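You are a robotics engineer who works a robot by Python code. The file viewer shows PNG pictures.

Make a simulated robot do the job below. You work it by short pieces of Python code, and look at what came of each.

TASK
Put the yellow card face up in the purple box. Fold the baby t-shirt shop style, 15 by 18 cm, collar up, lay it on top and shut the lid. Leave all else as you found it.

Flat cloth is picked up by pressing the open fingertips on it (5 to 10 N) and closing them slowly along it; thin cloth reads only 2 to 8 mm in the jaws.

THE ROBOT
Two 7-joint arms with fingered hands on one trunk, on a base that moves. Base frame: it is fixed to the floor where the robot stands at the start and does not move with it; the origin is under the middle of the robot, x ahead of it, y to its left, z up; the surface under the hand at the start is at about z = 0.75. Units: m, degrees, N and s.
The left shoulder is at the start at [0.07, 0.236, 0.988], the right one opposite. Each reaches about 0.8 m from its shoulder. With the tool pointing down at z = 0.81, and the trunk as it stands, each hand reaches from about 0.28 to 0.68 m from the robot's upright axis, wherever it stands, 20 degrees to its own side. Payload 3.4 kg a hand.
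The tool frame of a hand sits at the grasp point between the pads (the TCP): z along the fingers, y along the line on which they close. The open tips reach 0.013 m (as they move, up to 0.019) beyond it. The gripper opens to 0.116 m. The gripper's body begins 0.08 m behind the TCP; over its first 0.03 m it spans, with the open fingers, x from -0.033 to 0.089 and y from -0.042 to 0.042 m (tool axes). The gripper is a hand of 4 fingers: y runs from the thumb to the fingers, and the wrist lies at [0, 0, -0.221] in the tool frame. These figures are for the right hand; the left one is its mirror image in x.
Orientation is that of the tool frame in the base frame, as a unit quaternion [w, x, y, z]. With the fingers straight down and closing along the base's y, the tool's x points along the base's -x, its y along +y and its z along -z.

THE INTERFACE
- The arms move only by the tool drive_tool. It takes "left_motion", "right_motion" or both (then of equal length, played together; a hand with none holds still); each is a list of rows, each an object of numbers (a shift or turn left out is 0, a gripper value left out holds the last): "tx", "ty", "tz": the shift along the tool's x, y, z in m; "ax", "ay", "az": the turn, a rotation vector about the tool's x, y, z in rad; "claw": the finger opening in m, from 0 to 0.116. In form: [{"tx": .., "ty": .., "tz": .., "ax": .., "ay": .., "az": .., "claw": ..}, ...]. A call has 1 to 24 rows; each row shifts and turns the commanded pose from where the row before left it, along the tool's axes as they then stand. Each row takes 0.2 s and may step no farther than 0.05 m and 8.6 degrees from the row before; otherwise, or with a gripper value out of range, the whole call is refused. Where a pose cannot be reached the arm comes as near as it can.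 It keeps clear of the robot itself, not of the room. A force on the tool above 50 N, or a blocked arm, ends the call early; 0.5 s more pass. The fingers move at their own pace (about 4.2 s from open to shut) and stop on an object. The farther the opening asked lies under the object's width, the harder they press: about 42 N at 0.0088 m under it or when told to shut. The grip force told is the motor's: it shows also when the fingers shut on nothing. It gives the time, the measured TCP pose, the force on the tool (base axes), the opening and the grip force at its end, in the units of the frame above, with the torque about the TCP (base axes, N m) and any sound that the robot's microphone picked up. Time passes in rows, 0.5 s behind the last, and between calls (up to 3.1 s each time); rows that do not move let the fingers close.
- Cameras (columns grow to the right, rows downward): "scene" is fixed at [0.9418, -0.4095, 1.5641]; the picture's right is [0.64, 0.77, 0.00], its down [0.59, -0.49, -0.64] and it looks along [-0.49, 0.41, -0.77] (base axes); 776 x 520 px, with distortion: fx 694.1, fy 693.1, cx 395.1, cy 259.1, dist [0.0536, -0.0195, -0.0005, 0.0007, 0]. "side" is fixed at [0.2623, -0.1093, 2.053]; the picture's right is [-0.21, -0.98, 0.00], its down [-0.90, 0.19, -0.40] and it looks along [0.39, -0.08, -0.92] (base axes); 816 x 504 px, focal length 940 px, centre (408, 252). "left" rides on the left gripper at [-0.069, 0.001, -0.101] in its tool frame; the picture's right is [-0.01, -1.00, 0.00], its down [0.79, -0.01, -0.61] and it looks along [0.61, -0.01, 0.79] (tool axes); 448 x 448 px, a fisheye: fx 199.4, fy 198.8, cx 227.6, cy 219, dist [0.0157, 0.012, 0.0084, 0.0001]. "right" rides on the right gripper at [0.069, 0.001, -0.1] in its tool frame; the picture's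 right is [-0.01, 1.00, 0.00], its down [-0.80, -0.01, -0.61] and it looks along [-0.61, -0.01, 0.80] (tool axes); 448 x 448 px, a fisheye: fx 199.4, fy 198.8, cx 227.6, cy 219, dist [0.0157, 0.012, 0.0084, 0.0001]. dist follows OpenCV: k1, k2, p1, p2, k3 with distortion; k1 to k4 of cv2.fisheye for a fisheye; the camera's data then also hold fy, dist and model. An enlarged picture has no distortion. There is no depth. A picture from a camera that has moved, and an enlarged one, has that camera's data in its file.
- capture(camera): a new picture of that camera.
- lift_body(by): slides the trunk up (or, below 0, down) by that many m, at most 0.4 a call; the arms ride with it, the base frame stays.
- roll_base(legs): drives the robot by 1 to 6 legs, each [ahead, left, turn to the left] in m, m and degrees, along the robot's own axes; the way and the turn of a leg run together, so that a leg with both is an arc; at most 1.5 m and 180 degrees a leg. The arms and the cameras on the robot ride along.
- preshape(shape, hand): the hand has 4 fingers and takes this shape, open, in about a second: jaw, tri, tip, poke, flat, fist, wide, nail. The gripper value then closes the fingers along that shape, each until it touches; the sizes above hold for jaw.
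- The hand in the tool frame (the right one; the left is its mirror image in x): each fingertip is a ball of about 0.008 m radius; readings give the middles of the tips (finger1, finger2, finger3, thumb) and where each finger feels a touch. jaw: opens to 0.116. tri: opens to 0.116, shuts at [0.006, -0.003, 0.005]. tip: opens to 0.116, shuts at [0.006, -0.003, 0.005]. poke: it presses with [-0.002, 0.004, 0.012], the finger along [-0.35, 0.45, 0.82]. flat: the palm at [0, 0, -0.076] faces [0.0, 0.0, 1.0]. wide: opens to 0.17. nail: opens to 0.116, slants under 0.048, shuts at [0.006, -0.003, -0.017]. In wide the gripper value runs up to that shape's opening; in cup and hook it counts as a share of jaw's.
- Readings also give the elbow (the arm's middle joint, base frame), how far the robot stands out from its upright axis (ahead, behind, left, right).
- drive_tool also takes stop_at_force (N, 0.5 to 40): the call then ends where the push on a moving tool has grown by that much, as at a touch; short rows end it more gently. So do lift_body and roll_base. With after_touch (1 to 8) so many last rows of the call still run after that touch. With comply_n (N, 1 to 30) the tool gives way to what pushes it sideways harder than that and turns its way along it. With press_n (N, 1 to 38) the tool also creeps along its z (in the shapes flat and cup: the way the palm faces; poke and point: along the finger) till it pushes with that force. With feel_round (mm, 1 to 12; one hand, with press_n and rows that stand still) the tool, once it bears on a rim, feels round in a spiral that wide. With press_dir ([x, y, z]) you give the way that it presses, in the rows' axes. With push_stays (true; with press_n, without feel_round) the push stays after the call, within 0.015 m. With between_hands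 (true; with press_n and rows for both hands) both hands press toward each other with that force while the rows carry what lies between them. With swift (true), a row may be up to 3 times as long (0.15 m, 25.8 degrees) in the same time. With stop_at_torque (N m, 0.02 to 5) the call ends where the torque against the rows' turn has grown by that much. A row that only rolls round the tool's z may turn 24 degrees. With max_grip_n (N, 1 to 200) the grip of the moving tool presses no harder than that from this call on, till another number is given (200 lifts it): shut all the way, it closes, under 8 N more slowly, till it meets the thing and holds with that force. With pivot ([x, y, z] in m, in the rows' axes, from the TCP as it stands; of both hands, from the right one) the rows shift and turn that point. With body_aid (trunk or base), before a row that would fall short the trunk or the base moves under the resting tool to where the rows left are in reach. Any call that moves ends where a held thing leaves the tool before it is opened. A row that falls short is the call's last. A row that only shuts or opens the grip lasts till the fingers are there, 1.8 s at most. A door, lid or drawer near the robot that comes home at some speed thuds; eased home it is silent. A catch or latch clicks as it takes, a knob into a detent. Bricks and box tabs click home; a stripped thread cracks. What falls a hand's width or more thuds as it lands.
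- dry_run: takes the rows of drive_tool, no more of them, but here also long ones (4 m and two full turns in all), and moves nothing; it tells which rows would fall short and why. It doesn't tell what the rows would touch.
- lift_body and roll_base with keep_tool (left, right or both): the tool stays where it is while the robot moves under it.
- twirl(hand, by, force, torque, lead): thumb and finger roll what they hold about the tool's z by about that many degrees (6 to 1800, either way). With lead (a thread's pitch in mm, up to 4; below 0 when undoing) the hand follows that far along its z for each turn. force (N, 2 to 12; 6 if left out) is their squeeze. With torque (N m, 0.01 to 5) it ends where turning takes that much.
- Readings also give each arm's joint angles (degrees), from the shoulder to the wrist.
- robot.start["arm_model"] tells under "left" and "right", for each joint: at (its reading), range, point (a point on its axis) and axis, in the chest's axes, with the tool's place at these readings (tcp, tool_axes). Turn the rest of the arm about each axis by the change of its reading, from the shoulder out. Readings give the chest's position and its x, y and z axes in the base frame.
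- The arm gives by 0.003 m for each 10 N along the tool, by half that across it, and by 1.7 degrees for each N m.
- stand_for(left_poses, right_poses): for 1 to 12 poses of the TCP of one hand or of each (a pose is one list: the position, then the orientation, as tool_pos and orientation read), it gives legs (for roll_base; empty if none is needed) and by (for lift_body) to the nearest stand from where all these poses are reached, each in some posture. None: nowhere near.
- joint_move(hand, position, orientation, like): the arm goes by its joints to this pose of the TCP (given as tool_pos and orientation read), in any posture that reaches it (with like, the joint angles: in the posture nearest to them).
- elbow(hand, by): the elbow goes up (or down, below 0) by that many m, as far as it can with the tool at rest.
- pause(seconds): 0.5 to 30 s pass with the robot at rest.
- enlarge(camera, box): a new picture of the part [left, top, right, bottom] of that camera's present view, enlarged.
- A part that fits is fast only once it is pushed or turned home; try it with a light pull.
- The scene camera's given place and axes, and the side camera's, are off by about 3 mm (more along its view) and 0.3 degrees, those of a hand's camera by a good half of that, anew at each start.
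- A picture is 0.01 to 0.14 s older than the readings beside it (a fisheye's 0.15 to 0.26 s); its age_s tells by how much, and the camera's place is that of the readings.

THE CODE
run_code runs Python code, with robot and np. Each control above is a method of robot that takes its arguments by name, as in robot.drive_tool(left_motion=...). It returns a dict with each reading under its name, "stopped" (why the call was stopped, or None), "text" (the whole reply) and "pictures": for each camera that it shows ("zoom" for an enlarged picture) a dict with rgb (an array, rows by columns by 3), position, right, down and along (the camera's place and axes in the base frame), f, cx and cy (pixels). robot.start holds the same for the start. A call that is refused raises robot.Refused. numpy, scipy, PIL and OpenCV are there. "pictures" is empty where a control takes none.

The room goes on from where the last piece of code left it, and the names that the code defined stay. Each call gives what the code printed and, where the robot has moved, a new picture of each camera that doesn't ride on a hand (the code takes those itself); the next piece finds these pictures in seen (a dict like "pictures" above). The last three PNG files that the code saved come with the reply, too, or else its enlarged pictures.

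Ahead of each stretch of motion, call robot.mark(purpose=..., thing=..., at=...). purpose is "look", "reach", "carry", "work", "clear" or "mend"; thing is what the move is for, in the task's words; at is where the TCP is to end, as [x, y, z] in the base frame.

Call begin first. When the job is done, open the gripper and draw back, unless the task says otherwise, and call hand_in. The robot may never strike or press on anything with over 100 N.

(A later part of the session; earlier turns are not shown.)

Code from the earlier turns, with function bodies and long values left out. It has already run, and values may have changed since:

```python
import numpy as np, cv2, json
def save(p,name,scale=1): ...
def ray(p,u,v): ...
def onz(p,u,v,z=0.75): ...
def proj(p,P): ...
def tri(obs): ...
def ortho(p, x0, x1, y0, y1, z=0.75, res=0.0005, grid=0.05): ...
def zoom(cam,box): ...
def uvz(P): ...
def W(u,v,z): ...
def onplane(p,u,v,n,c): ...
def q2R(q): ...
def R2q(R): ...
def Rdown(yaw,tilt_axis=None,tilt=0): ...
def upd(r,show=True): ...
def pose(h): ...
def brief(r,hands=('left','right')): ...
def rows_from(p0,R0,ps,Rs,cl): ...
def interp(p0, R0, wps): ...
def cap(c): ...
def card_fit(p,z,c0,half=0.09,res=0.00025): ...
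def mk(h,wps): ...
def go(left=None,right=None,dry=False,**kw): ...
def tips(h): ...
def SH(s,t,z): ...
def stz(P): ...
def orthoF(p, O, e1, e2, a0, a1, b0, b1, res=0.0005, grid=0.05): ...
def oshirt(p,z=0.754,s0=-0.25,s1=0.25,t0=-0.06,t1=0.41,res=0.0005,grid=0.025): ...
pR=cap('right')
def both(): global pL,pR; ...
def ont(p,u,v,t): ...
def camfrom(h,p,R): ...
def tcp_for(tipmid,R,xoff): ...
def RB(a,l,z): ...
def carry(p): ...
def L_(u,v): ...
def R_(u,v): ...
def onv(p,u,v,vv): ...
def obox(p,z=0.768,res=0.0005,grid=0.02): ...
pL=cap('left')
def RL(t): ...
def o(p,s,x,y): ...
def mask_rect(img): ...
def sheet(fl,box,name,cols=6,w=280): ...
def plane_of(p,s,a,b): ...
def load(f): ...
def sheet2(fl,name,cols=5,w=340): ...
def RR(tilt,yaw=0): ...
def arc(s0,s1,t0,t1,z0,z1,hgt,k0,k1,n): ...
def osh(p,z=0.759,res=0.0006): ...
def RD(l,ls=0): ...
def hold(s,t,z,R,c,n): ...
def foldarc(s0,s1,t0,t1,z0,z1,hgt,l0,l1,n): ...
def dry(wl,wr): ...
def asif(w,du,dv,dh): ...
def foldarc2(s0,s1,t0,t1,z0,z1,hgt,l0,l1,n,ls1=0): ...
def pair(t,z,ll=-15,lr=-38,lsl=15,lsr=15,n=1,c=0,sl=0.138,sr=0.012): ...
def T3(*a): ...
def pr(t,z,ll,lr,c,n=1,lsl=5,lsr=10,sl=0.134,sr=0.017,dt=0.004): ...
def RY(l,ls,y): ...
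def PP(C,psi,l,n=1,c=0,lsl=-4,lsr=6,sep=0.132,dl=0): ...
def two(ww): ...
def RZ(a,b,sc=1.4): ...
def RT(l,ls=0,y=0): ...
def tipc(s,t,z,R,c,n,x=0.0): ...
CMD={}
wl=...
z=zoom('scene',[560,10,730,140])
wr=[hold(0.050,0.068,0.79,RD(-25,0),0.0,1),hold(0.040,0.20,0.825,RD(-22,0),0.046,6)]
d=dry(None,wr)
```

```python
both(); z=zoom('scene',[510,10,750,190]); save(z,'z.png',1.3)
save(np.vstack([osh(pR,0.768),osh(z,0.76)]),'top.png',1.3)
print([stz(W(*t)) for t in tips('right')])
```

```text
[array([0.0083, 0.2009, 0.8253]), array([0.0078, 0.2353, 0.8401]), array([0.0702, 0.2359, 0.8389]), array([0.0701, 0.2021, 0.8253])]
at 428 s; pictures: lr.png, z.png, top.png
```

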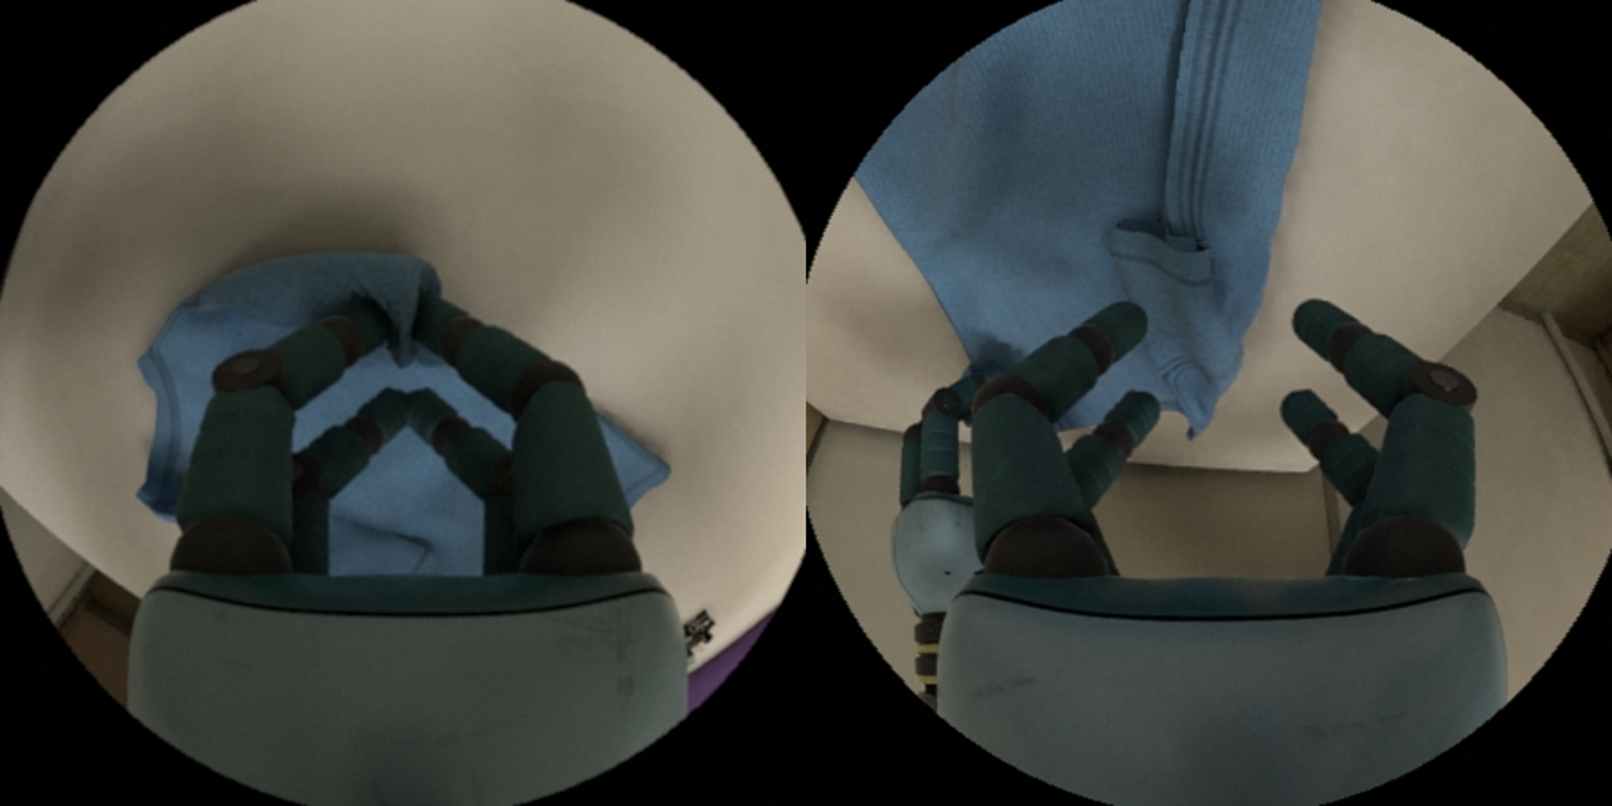

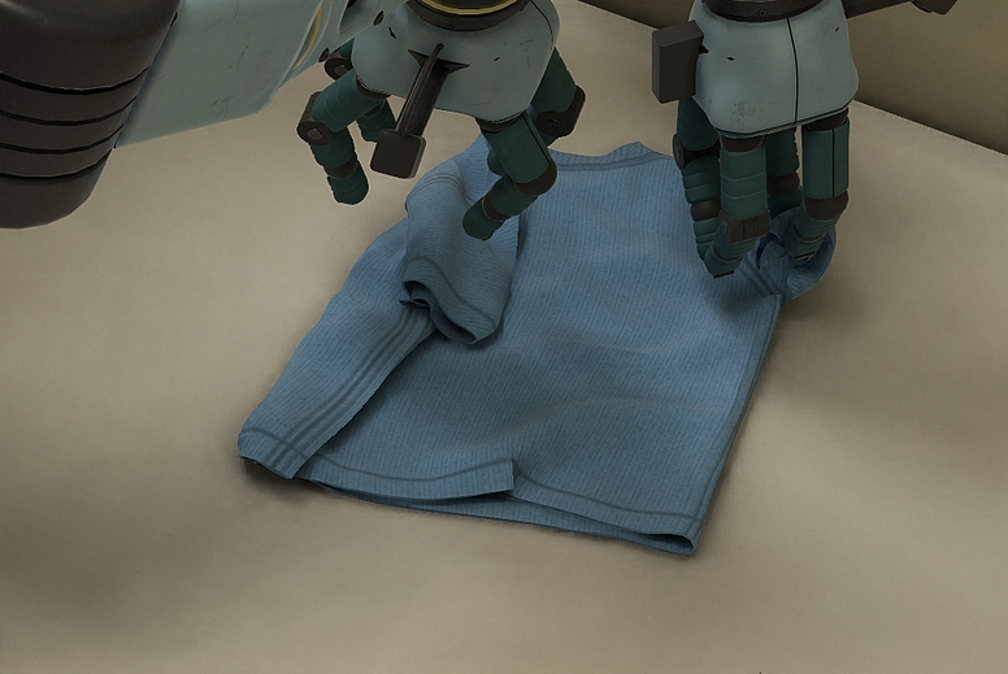

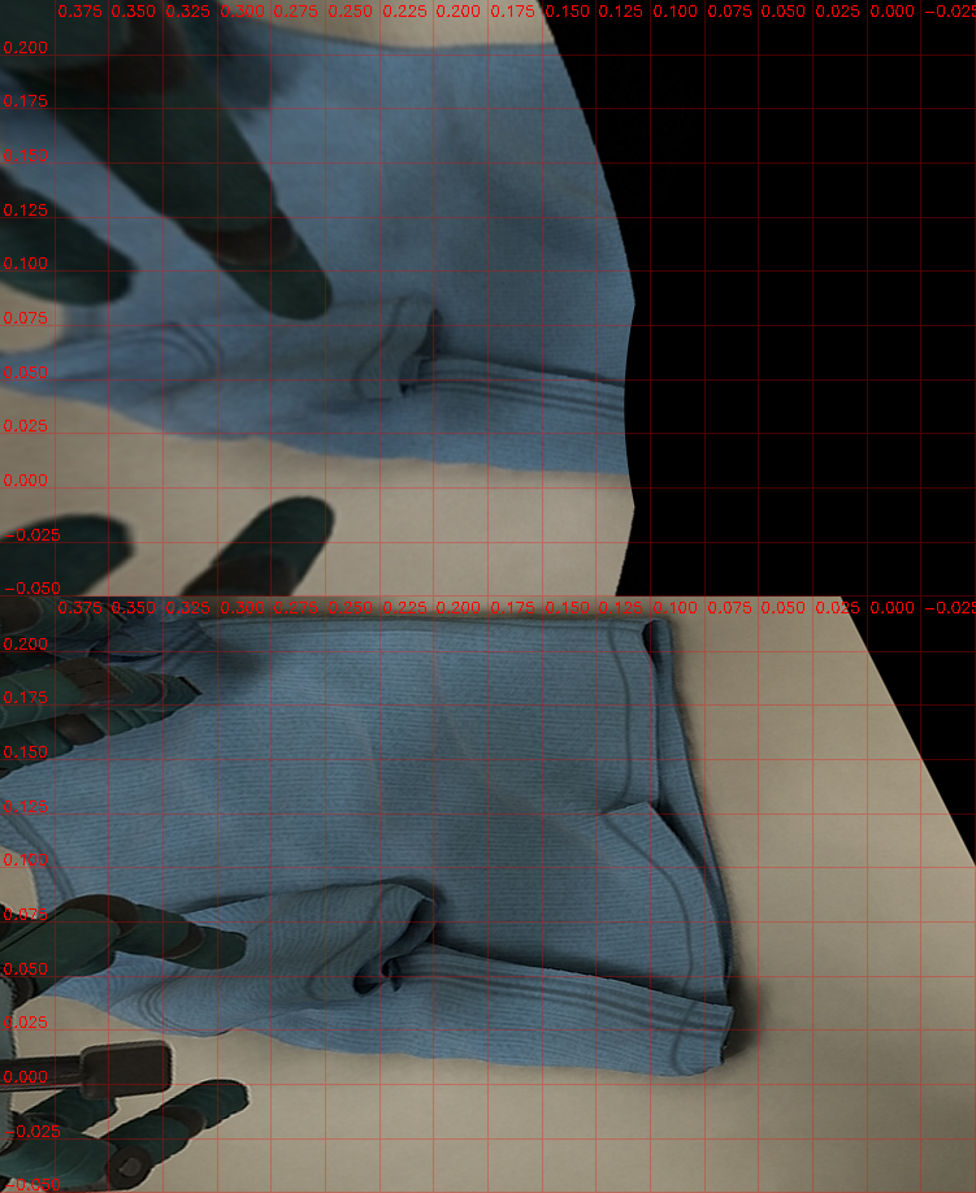

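```python
R=RD(-24,-3)
out=[hold(0.060,0.228,0.80,RY(-22,0,6),0,1),hold(0.035,0.255,0.838,RY(-16,0,26),0,3),hold(-0.005,0.280,0.842,RY(-10,0,48),0,3),hold(-0.036,0.288,0.812,RY(-5,0,60),0,2)]
back=[hold(-0.005,0.289,0.838,RY(-5,0,60),0,1),hold(0.035,0.290,0.842,RY(-5,0,60),0,1),hold(0.075,0.290,0.822,RY(-5,0,60),0,1),hold(0.104,0.290,0.785,RY(-5,0,60),0,2)]
w0=[hold(0.064,0.221,0.80,R,0.050,2),hold(0.064,0.221,0.768,R,0.050,2)]
print(dry(None,w0+out+back))
```

```text
right hand would fall short: row 15, 16, 17, 18 (row 15: the arm would meet the robot's body; short by 0.032 m and 0.0 degrees; no clear posture reaches the last pose from here; it does with the base 0.071 m ahead and 0.071 to the left; it does with the tool turned by [30.0, -3.0, -3.0] degrees about the base axes; with body_aid the robot looks for a place from which the rows are in reach)
at 428 s; pictures: scene, side
```

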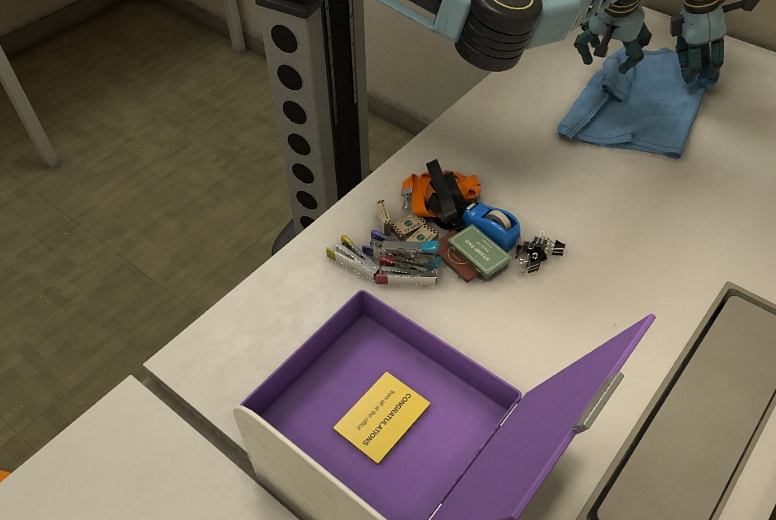

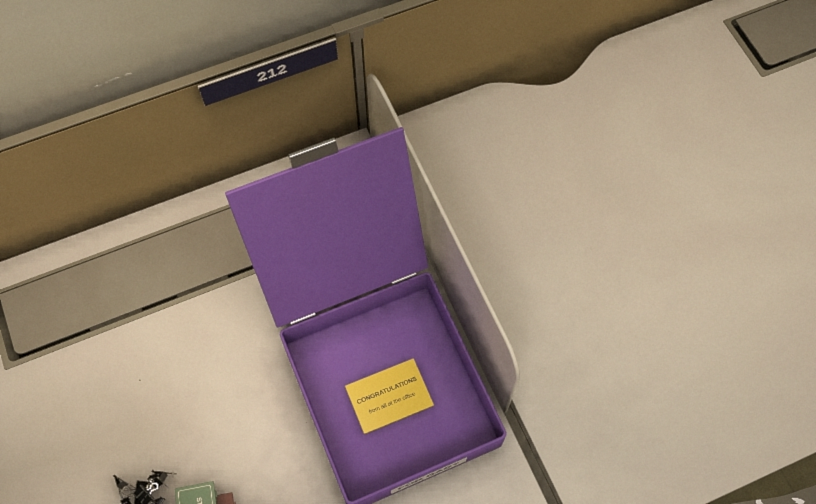

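```python
def mkR(y,l,ls):
    out=[hold(0.060,0.228,0.80,RY(-22,0,5),0,1),hold(0.035,0.255,0.838,RY(-22+(l+22)*0.35,ls*0.35,y*0.4),0,3),hold(-0.005,0.280,0.842,RY(-22+(l+22)*0.75,ls*0.75,y*0.8),0,3),hold(-0.036,0.288,0.812,RY(l,ls,y),0,2)]
    Rf=RY(l,ls,y)
    back=[hold(-0.005,0.289,0.838,Rf,0,1),hold(0.035,0.290,0.842,Rf,0,1),hold(0.075,0.290,0.822,Rf,0,1),hold(0.104,0.290,0.785,Rf,0,2)]
    return out,back
for y,l,ls in[(50,-10,28),(45,-12,25),(40,-15,22),(30,-20,18)]:
    out,back=mkR(y,l,ls)
    for ll,lls in[(-16,3),(-5,18),(0,20)]:
        wl=[tipc(0.208,0.300,0.80,RY(ll,lls,-60),0,4,-0.019),tipc(0.208,0.300,0.80,RY(ll,lls,-60),0,14,-0.019)]
        print(y,l,ls,ll,lls,dry(wl,w0+out+back)[:150])
```

```text
50 -10 28 -16 3 every row is in reach
50 -10 28 -5 18 every row is in reach
50 -10 28 0 20 every row is in reach
45 -12 25 -16 3 every row is in reach
45 -12 25 -5 18 every row is in reach
45 -12 25 0 20 every row is in reach
40 -15 22 -16 3 every row is in reach
40 -15 22 -5 18 every row is in reach
40 -15 22 0 20 every row is in reach
30 -20 18 -16 3 every row is in reach
30 -20 18 -5 18 every row is in reach
30 -20 18 0 20 every row is in reach
at 428 s; pictures: scene, side
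```

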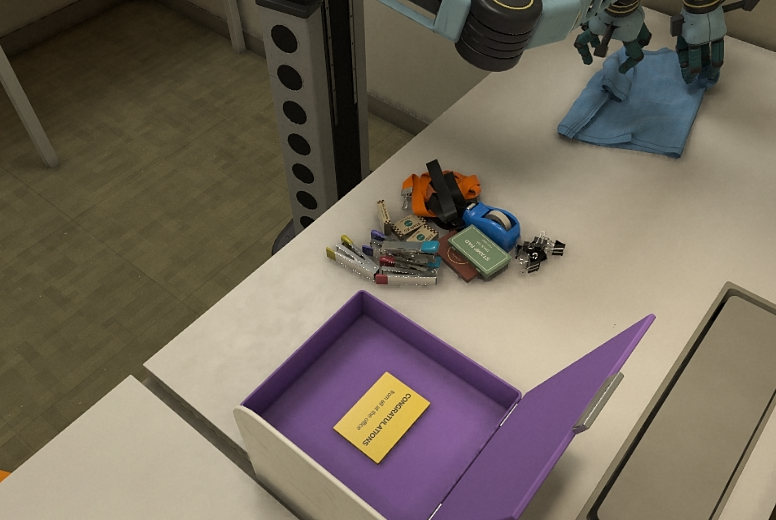

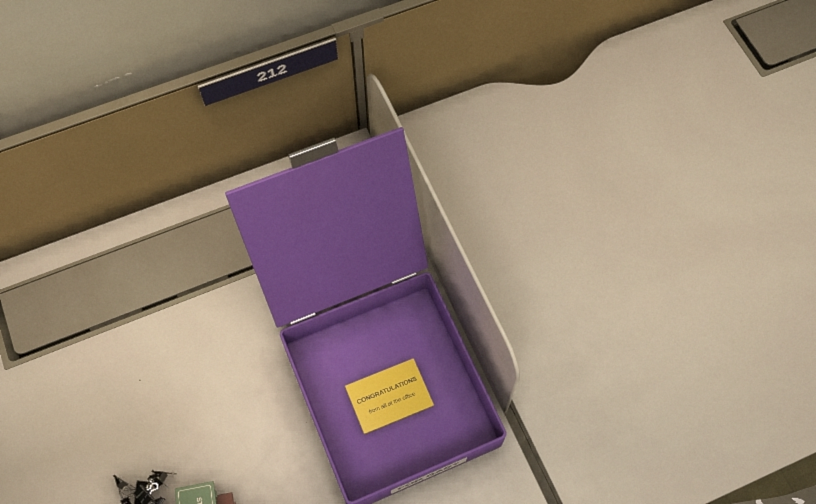

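```python
def balls(p,R,c,h):
    sg=1 if h=='right' else -1; B_=[]
    for zz in np.linspace(-0.10,-0.23,5): B_.append(([0,0,zz],0.046))
    B_+= [([sg*0.075,0,-0.105],0.02),([sg*0.05,0,-0.12],0.012),([-sg*0.045,0,-0.115],0.016),([-sg*0.045,0,-0.14],0.016)]
    for x in(-0.019,0.019):
        for y in(-1,1):
            B_+= [([x,y*(0.008+c/2),0.005],0.009),([x,y*(0.025+c*0.42),-0.015],0.01),([x,y*(0.040+c/3),-0.035],0.012),([x,y*(0.034+c/6),-0.06],0.012)]
    return np.array([np.array(p)+R@np.array(b) for b,_ in B_]),np.array([r for _,r in B_])
def gap(a,b):
    A,ra=balls(a[0],a[1],a[2],'left'); Bq,rb=balls(b[0],b[1],b[2],'right')
    return round(float((np.linalg.norm(A[:,None]-Bq[None],axis=2)-ra[:,None]-rb[None]).min()),3)
out,back=mkR(48,-11,26)
for ll,lls in[(-16,3),(-5,18),(0,20)]:
    a=tipc(0.208,0.300,0.80,RY(ll,lls,-60),0,4,-0.019); print(ll,lls,[gap(a,b) for b in w0+out+back],gap(a,(back[-1][0],back[-1][1],0.04)))
robot.mark(purpose='mend',thing='baby t-shirt (pinch the near cuff)',at=[float(x) for x in w0[-1][0]])
r=go(right=w0+[hold(0.064,0.221,0.768,R,0.0,1),hold(0.064,0.221,0.768,R,0.0,2)],max_grip_n=14)
print([stz(W(*t)) for t in tips('right')])
```

```text
-16 3 [0.012, 0.023, 0.013, 0.027, 0.076, 0.1, 0.07, 0.036, 0.01, -0.01] -0.01
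-5 18 [0.039, 0.043, 0.042, 0.043, 0.079, 0.122, 0.086, 0.046, 0.016, 0.009] -0.003
0 20 [0.043, 0.045, 0.055, 0.051, 0.087, 0.129, 0.093, 0.053, 0.026, 0.017] 0.004
t 432.4 stopped None | clock: 432.4
  right p [0.3697, 0.6059, 0.7795] uvz [0.4831 0.52   0.7795] F [-0.1, 0.9, 2.0] w 0.0 g 14.4 q [69.9, 2.1, -91.9, 67.0, -93.9, 59.5, 62.2] elb [0.4239 0.1474 1.045 ]
   right joints allow a turn about the tool's z of: [110.0, -230.0]
[array([0.0533, 0.2223, 0.7671]), array([0.0552, 0.2561, 0.7818]), array([0.0709, 0.2562, 0.7809]), array([0.07  , 0.223 , 0.7669])]
at 432 s; pictures: scene, side
```

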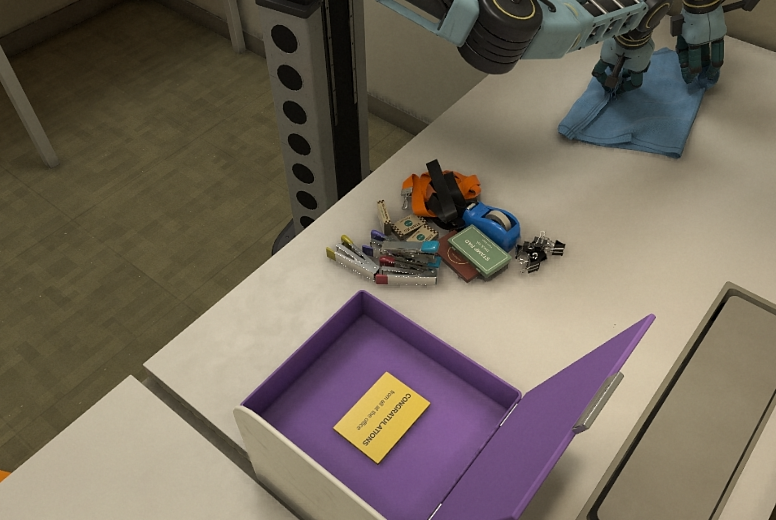

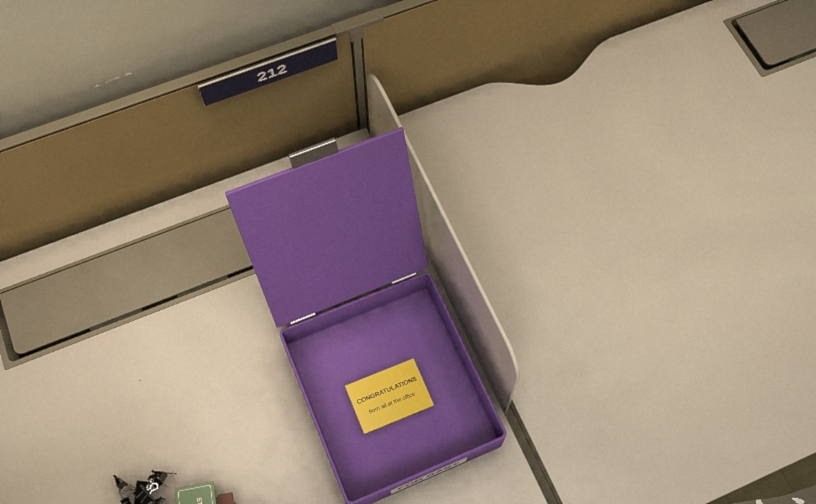

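```python
both()
```

```text
at 432 s; pictures: lr.png
```

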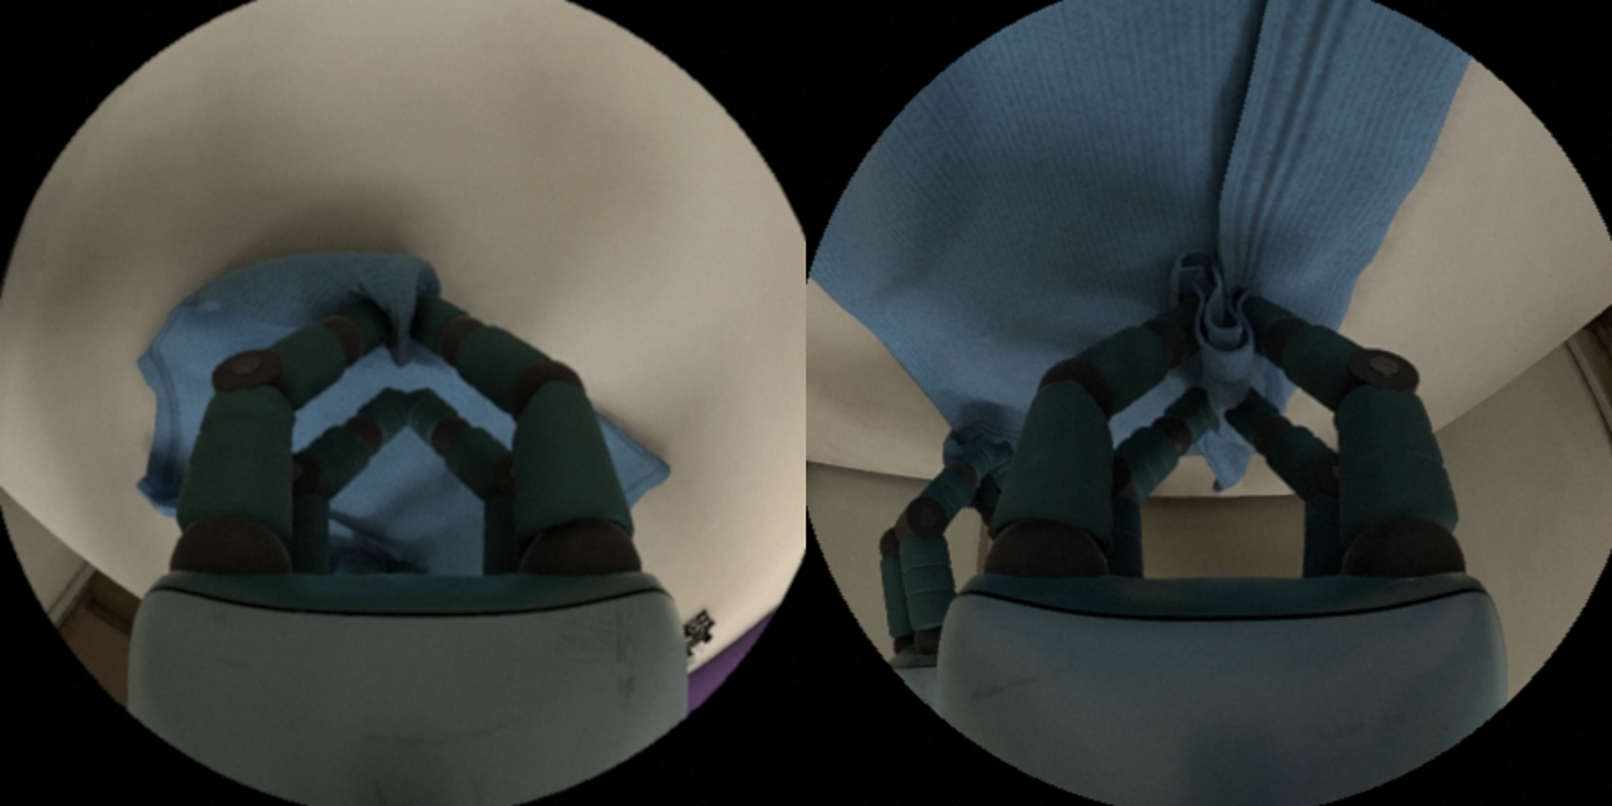

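```python
CMD={}
wl=[tipc(0.208,0.300,0.80,RY(0,20,-60),0,4,-0.019)]
wr=[hold(0.060,0.226,0.792,RY(-22,1,4),0,2),hold(0.050,0.236,0.815,RY(-20,4,10),0,2)]
robot.mark(purpose='mend',thing='baby t-shirt (open the near sleeve)',at=[float(x) for x in out[-1][0]])
r=go(left=wl,right=wr)
```

```text
t 434.5 stopped None | clock: 434.5
  left p [0.4647, 0.7066, 0.8051] uvz [0.5962 0.5998 0.8051] F [-0.2, -0.9, -1.7] w 0.0 g 13.7 q [75.2, 42.0, -89.9, 75.5, -89.0, 59.4, -29.3] elb [0.2568 0.7407 1.083 ]
  right p [0.3478, 0.6125, 0.8262] uvz [0.4629 0.5309 0.8262] F [0.5, 1.1, 0.7] w 0.0 g 14.4 q [76.6, 1.0, -92.9, 75.2, -97.1, 63.9, 63.2] elb [0.4314 0.1541 1.075 ]
   left joints allow a turn about the tool's z of: [140.0, -200.0]
   right joints allow a turn about the tool's z of: [110.0, -230.0]
at 435 s; pictures: scene, side
```

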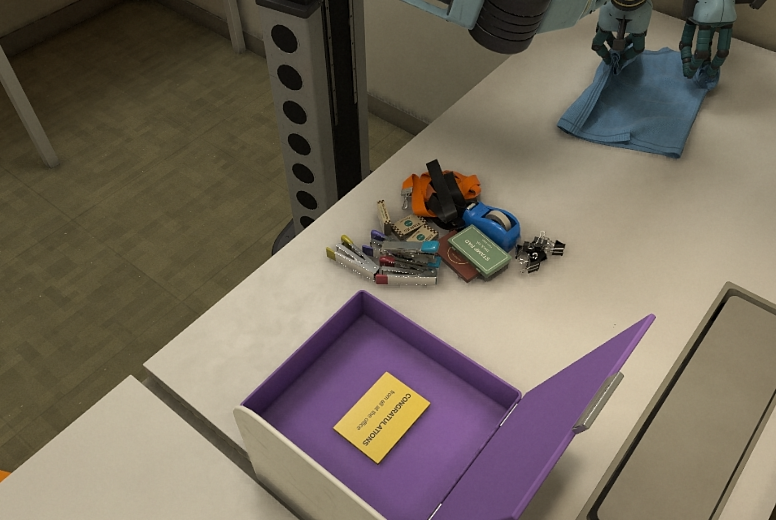

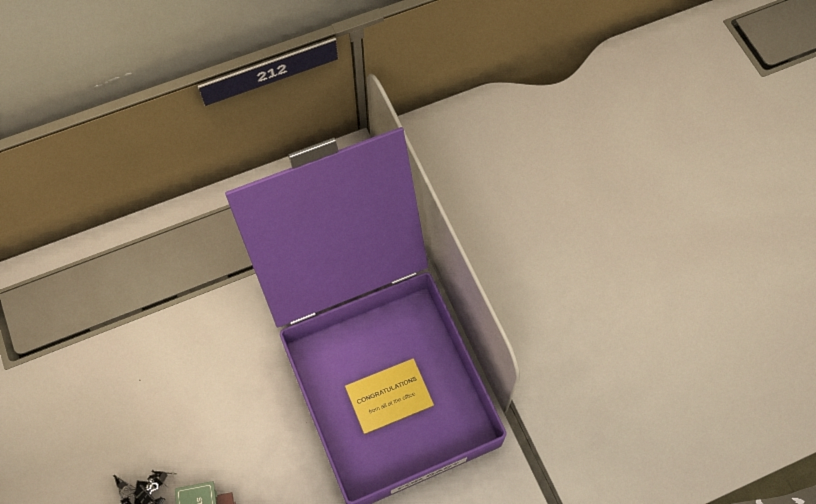

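```python
both(); z=zoom('scene',[530,10,740,170]); save(z,'z.png',1.3)
```

```text
at 435 s; pictures: lr.png, z.png
```

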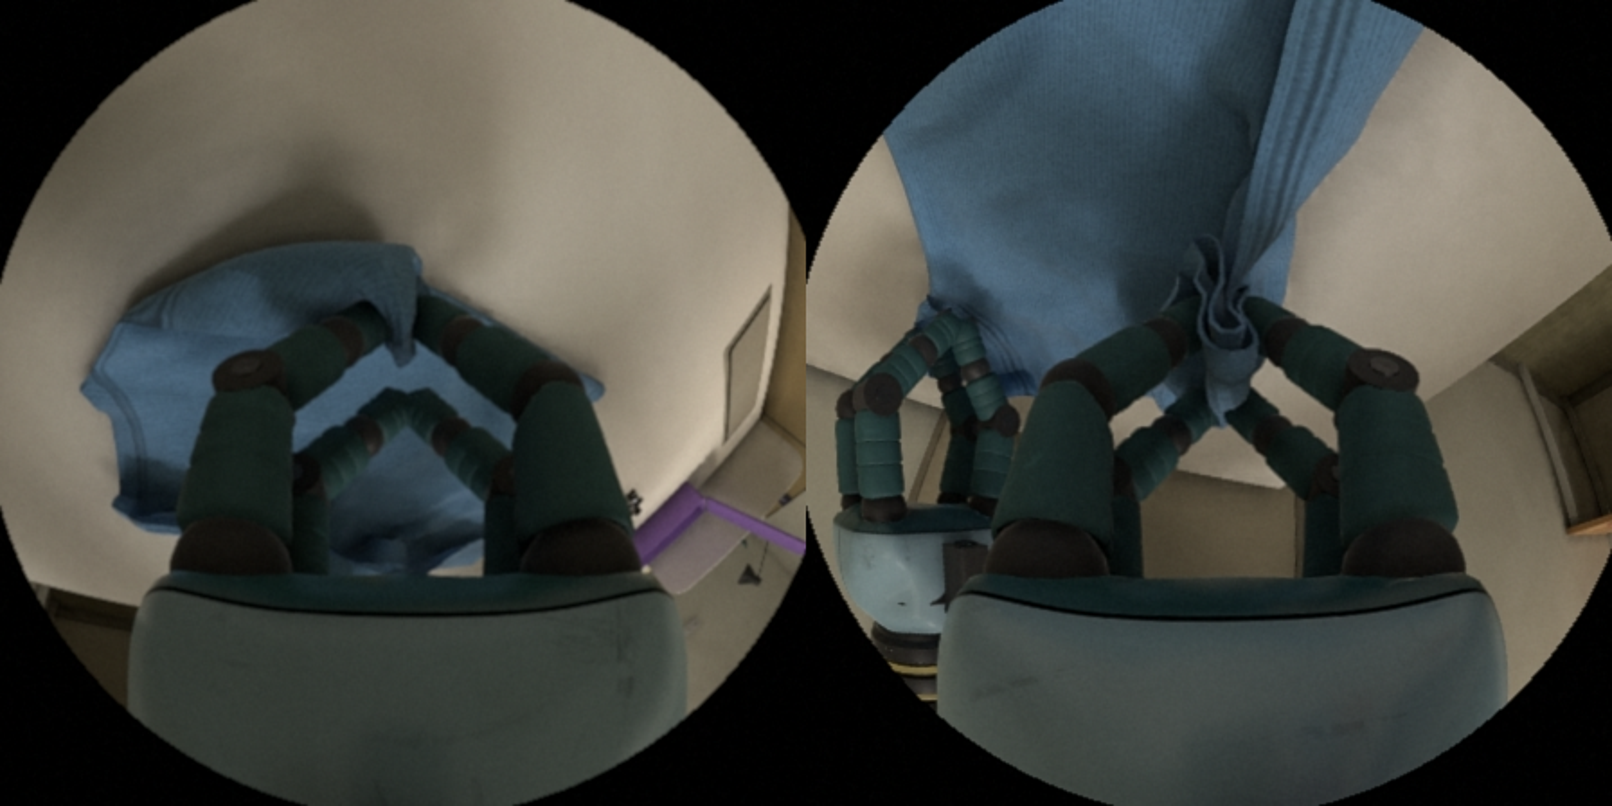

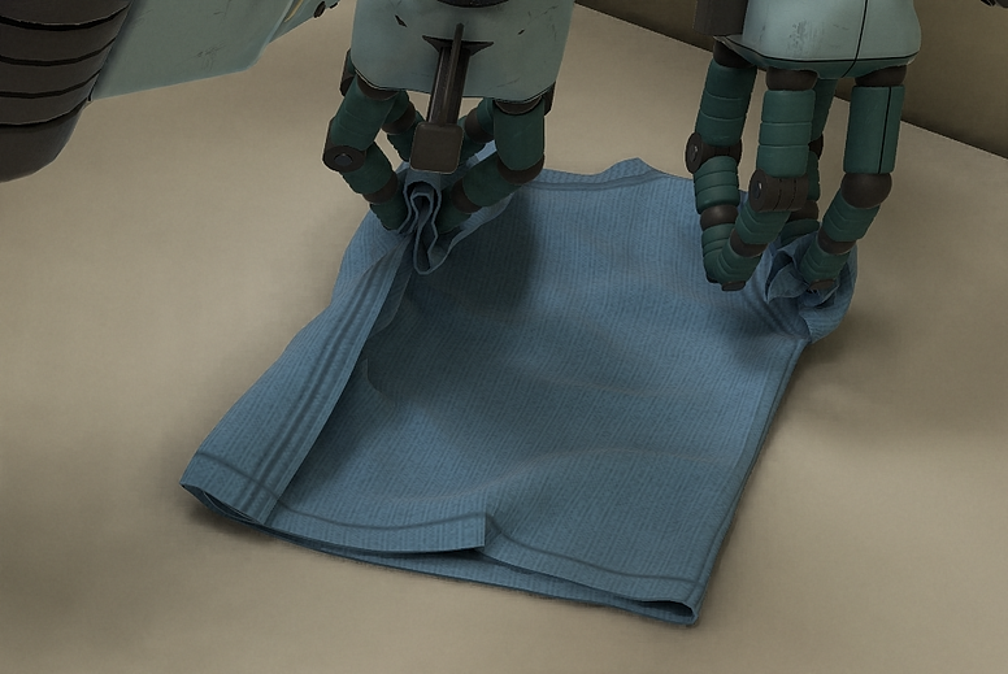

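```python
R=RD(-24,-3)
robot.mark(purpose='mend',thing='baby t-shirt (free the side seam from the pinch)',at=[float(x) for x in hold(0.066,0.221,0.778,R,0,1)[0]])
r=go(right=[hold(0.066,0.221,0.778,R,0,3),hold(0.066,0.221,0.778,R,0.022,1),hold(0.066,0.221,0.778,R,0.022,1)])
```

```text
t 436.6 stopped None | clock: 436.6
  right p [0.3723, 0.6064, 0.7902] uvz [0.4857 0.52   0.7902] F [-0.1, 1.2, 2.1] w 0.0238 g 0.0 q [71.0, 2.5, -91.3, 67.8, -93.5, 60.5, 62.9] elb [0.4266 0.1459 1.05  ]
   right joints allow a turn about the tool's z of: [110.0, -230.0]
at 437 s; pictures: scene, side
```

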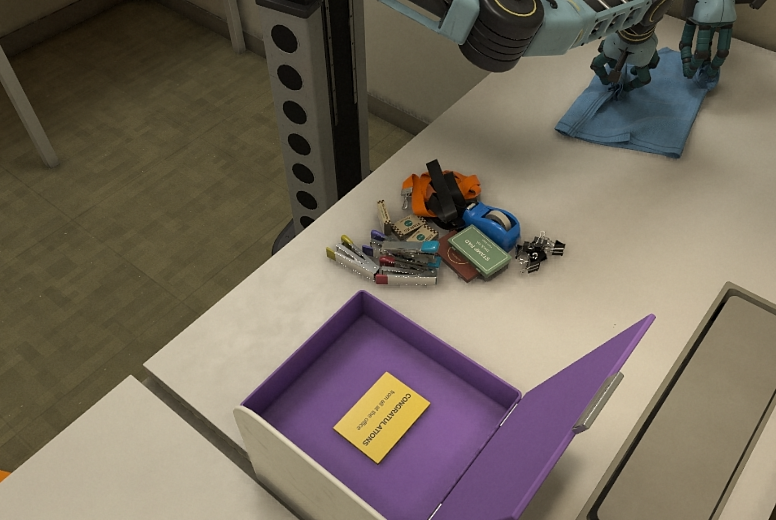

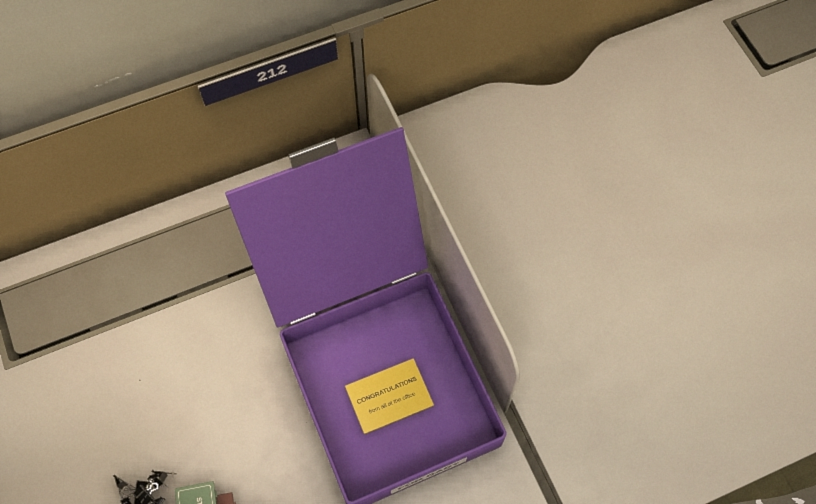

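```python
zr=zoom('right',[150,110,310,270]); save(zr,'zr.png',1.6); z=zoom('scene',[570,40,680,125]); save(z,'z.png',1.2)
```

```text
at 437 s; pictures: zr.png, z.png
```

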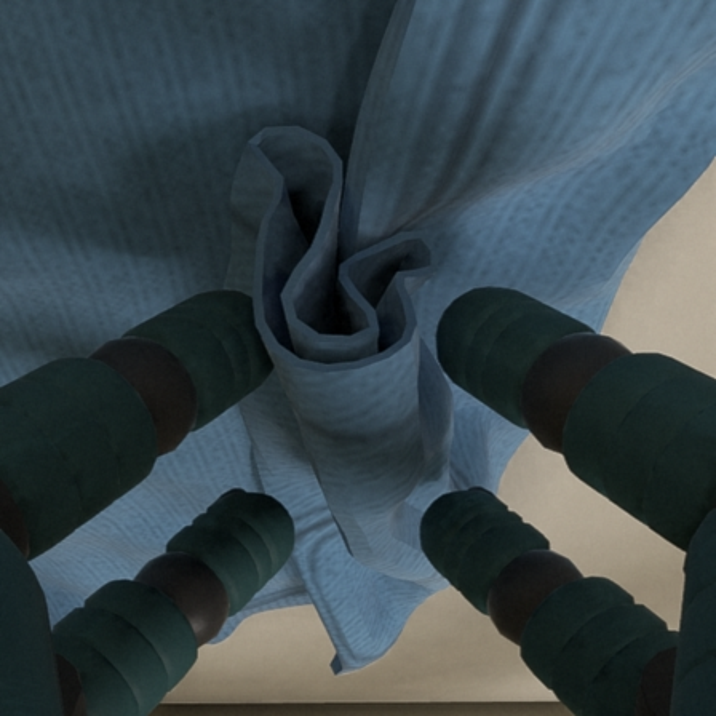

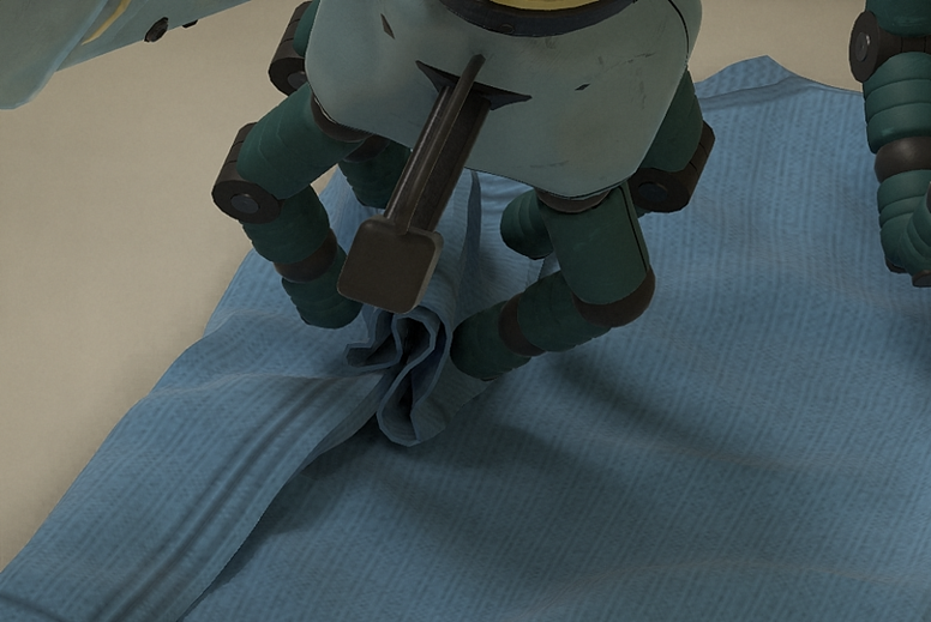

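```python
r=go(right=[hold(0.066,0.221,0.783,R,0.022,1),hold(0.066,0.221,0.783,R,0.0,1),hold(0.066,0.221,0.783,R,0.0,2)])
if r['stopped'] is None:
    robot.mark(purpose='mend',thing='baby t-shirt (open the near sleeve)',at=[float(x) for x in out[-1][0]])
    r=go(right=[hold(0.062,0.228,0.803,RY(-22,1,4),0,2),hold(0.052,0.242,0.826,RY(-20,4,10),0,2)])
```

```text
t 439.7 stopped None | clock: 439.7
  right p [0.3723, 0.6062, 0.7952] uvz [0.4857 0.5198 0.7952] F [0.1, 1.9, 1.1] w 0.0 g 14.2 q [71.4, 2.8, -91.1, 68.5, -93.4, 60.9, 63.3] elb [0.4274 0.1447 1.052 ]
   right joints allow a turn about the tool's z of: [110.0, -230.0]
t 441.0 stopped None | clock: 441.0
  right p [0.3476, 0.6191, 0.837] uvz [0.4641 0.5374 0.837 ] F [0.5, 1.0, 1.2] w 0.0 g 14.0 q [77.5, -0.3, -92.1, 73.9, -96.3, 65.0, 62.8] elb [0.4306 0.1604 1.08  ]
   right joints allow a turn about the tool's z of: [110.0, -230.0]
at 441 s; pictures: scene, side
```

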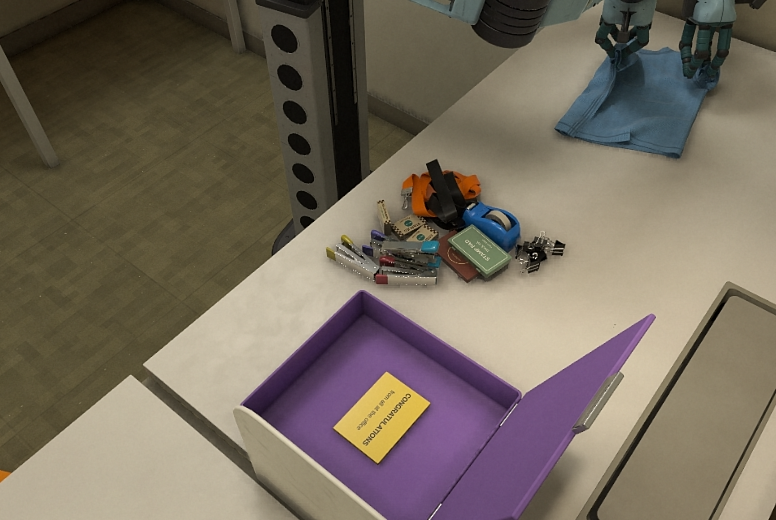

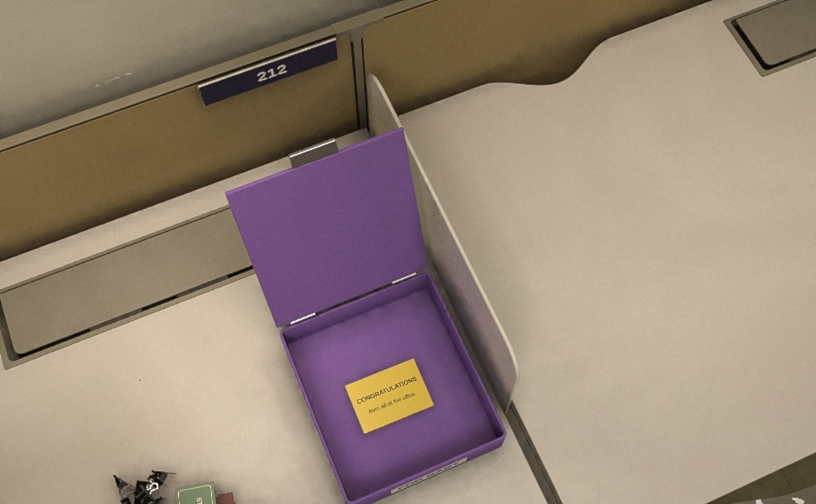

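```python
zr=zoom('right',[150,110,310,270]); save(zr,'zr.png',1.6); z=zoom('scene',[530,10,740,170]); save(z,'z.png',1.3)
```

```text
at 442 s; pictures: zr.png, z.png
```

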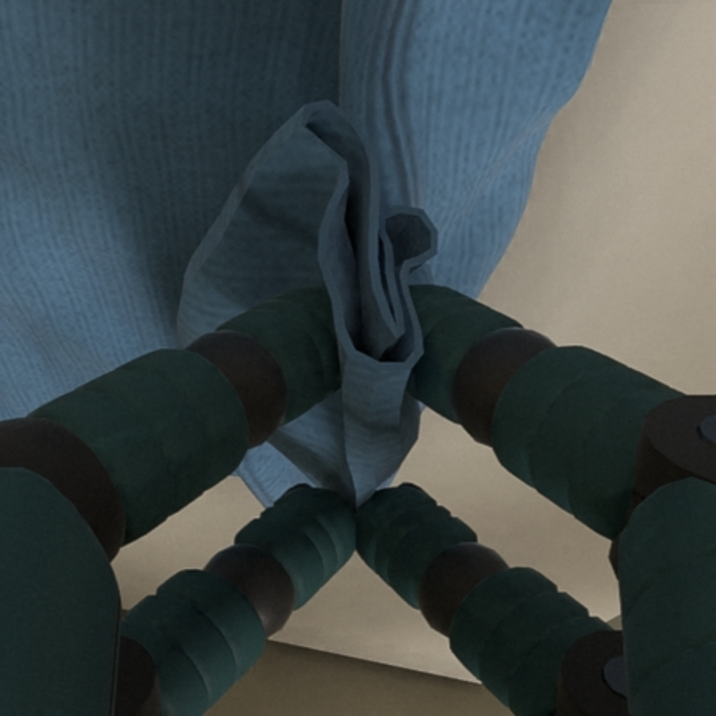

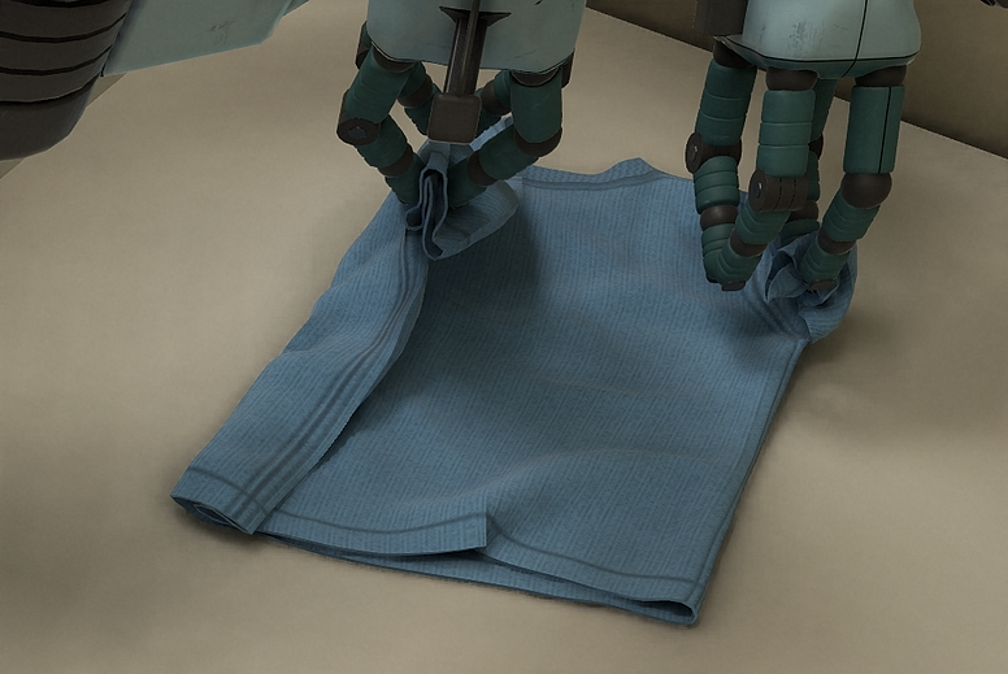

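```python
Rf=RY(-11,26,48)
wr=[hold(0.025,0.266,0.842,RY(-16,14,28),0,3),hold(-0.005,0.282,0.836,RY(-13,22,42),0,2),hold(-0.024,0.287,0.818,Rf,0,2)]
r=go(right=wr)
```

```text
t 444.6 stopped None | clock: 444.6
  right p [0.2514, 0.6187, 0.8259] uvz [0.3697 0.5562 0.8259] F [0.9, 1.6, 1.5] w 0.0 g 13.5 q [79.8, -0.7, -102.6, 95.3, -116.7, 54.0, 53.9] elb [0.431  0.1623 1.087 ]
   right joints allow a turn about the tool's z of: [150.0, -230.0]
at 445 s; pictures: scene, side
```

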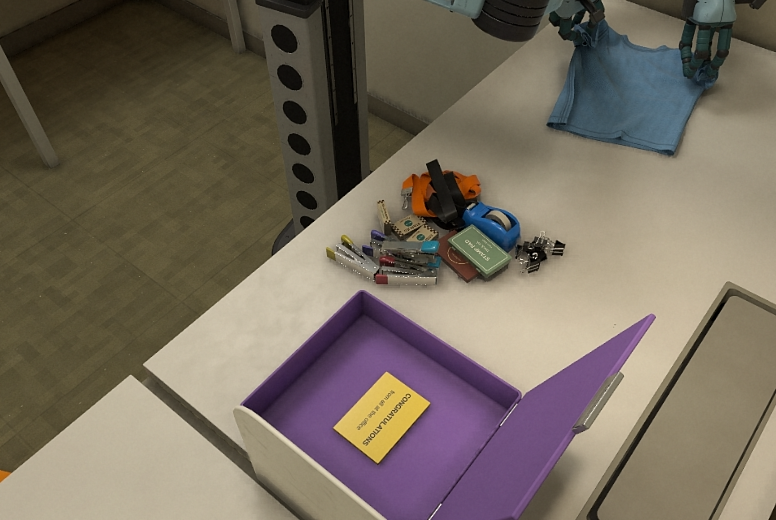

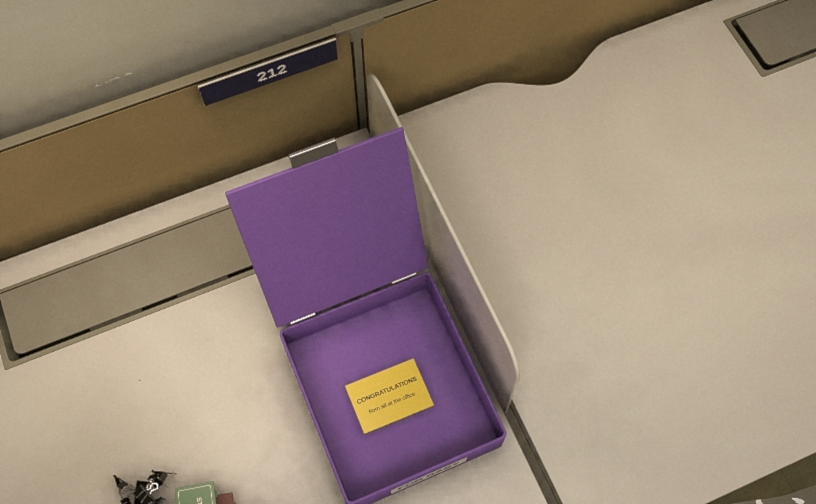

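```python
both(); z=zoom('scene',[520,10,740,170]); save(z,'z.png',1.3)
save(np.vstack([osh(pR,0.757),osh(z,0.757)]),'top.png',1.3)
```

```text
at 445 s; pictures: lr.png, z.png, top.png
```

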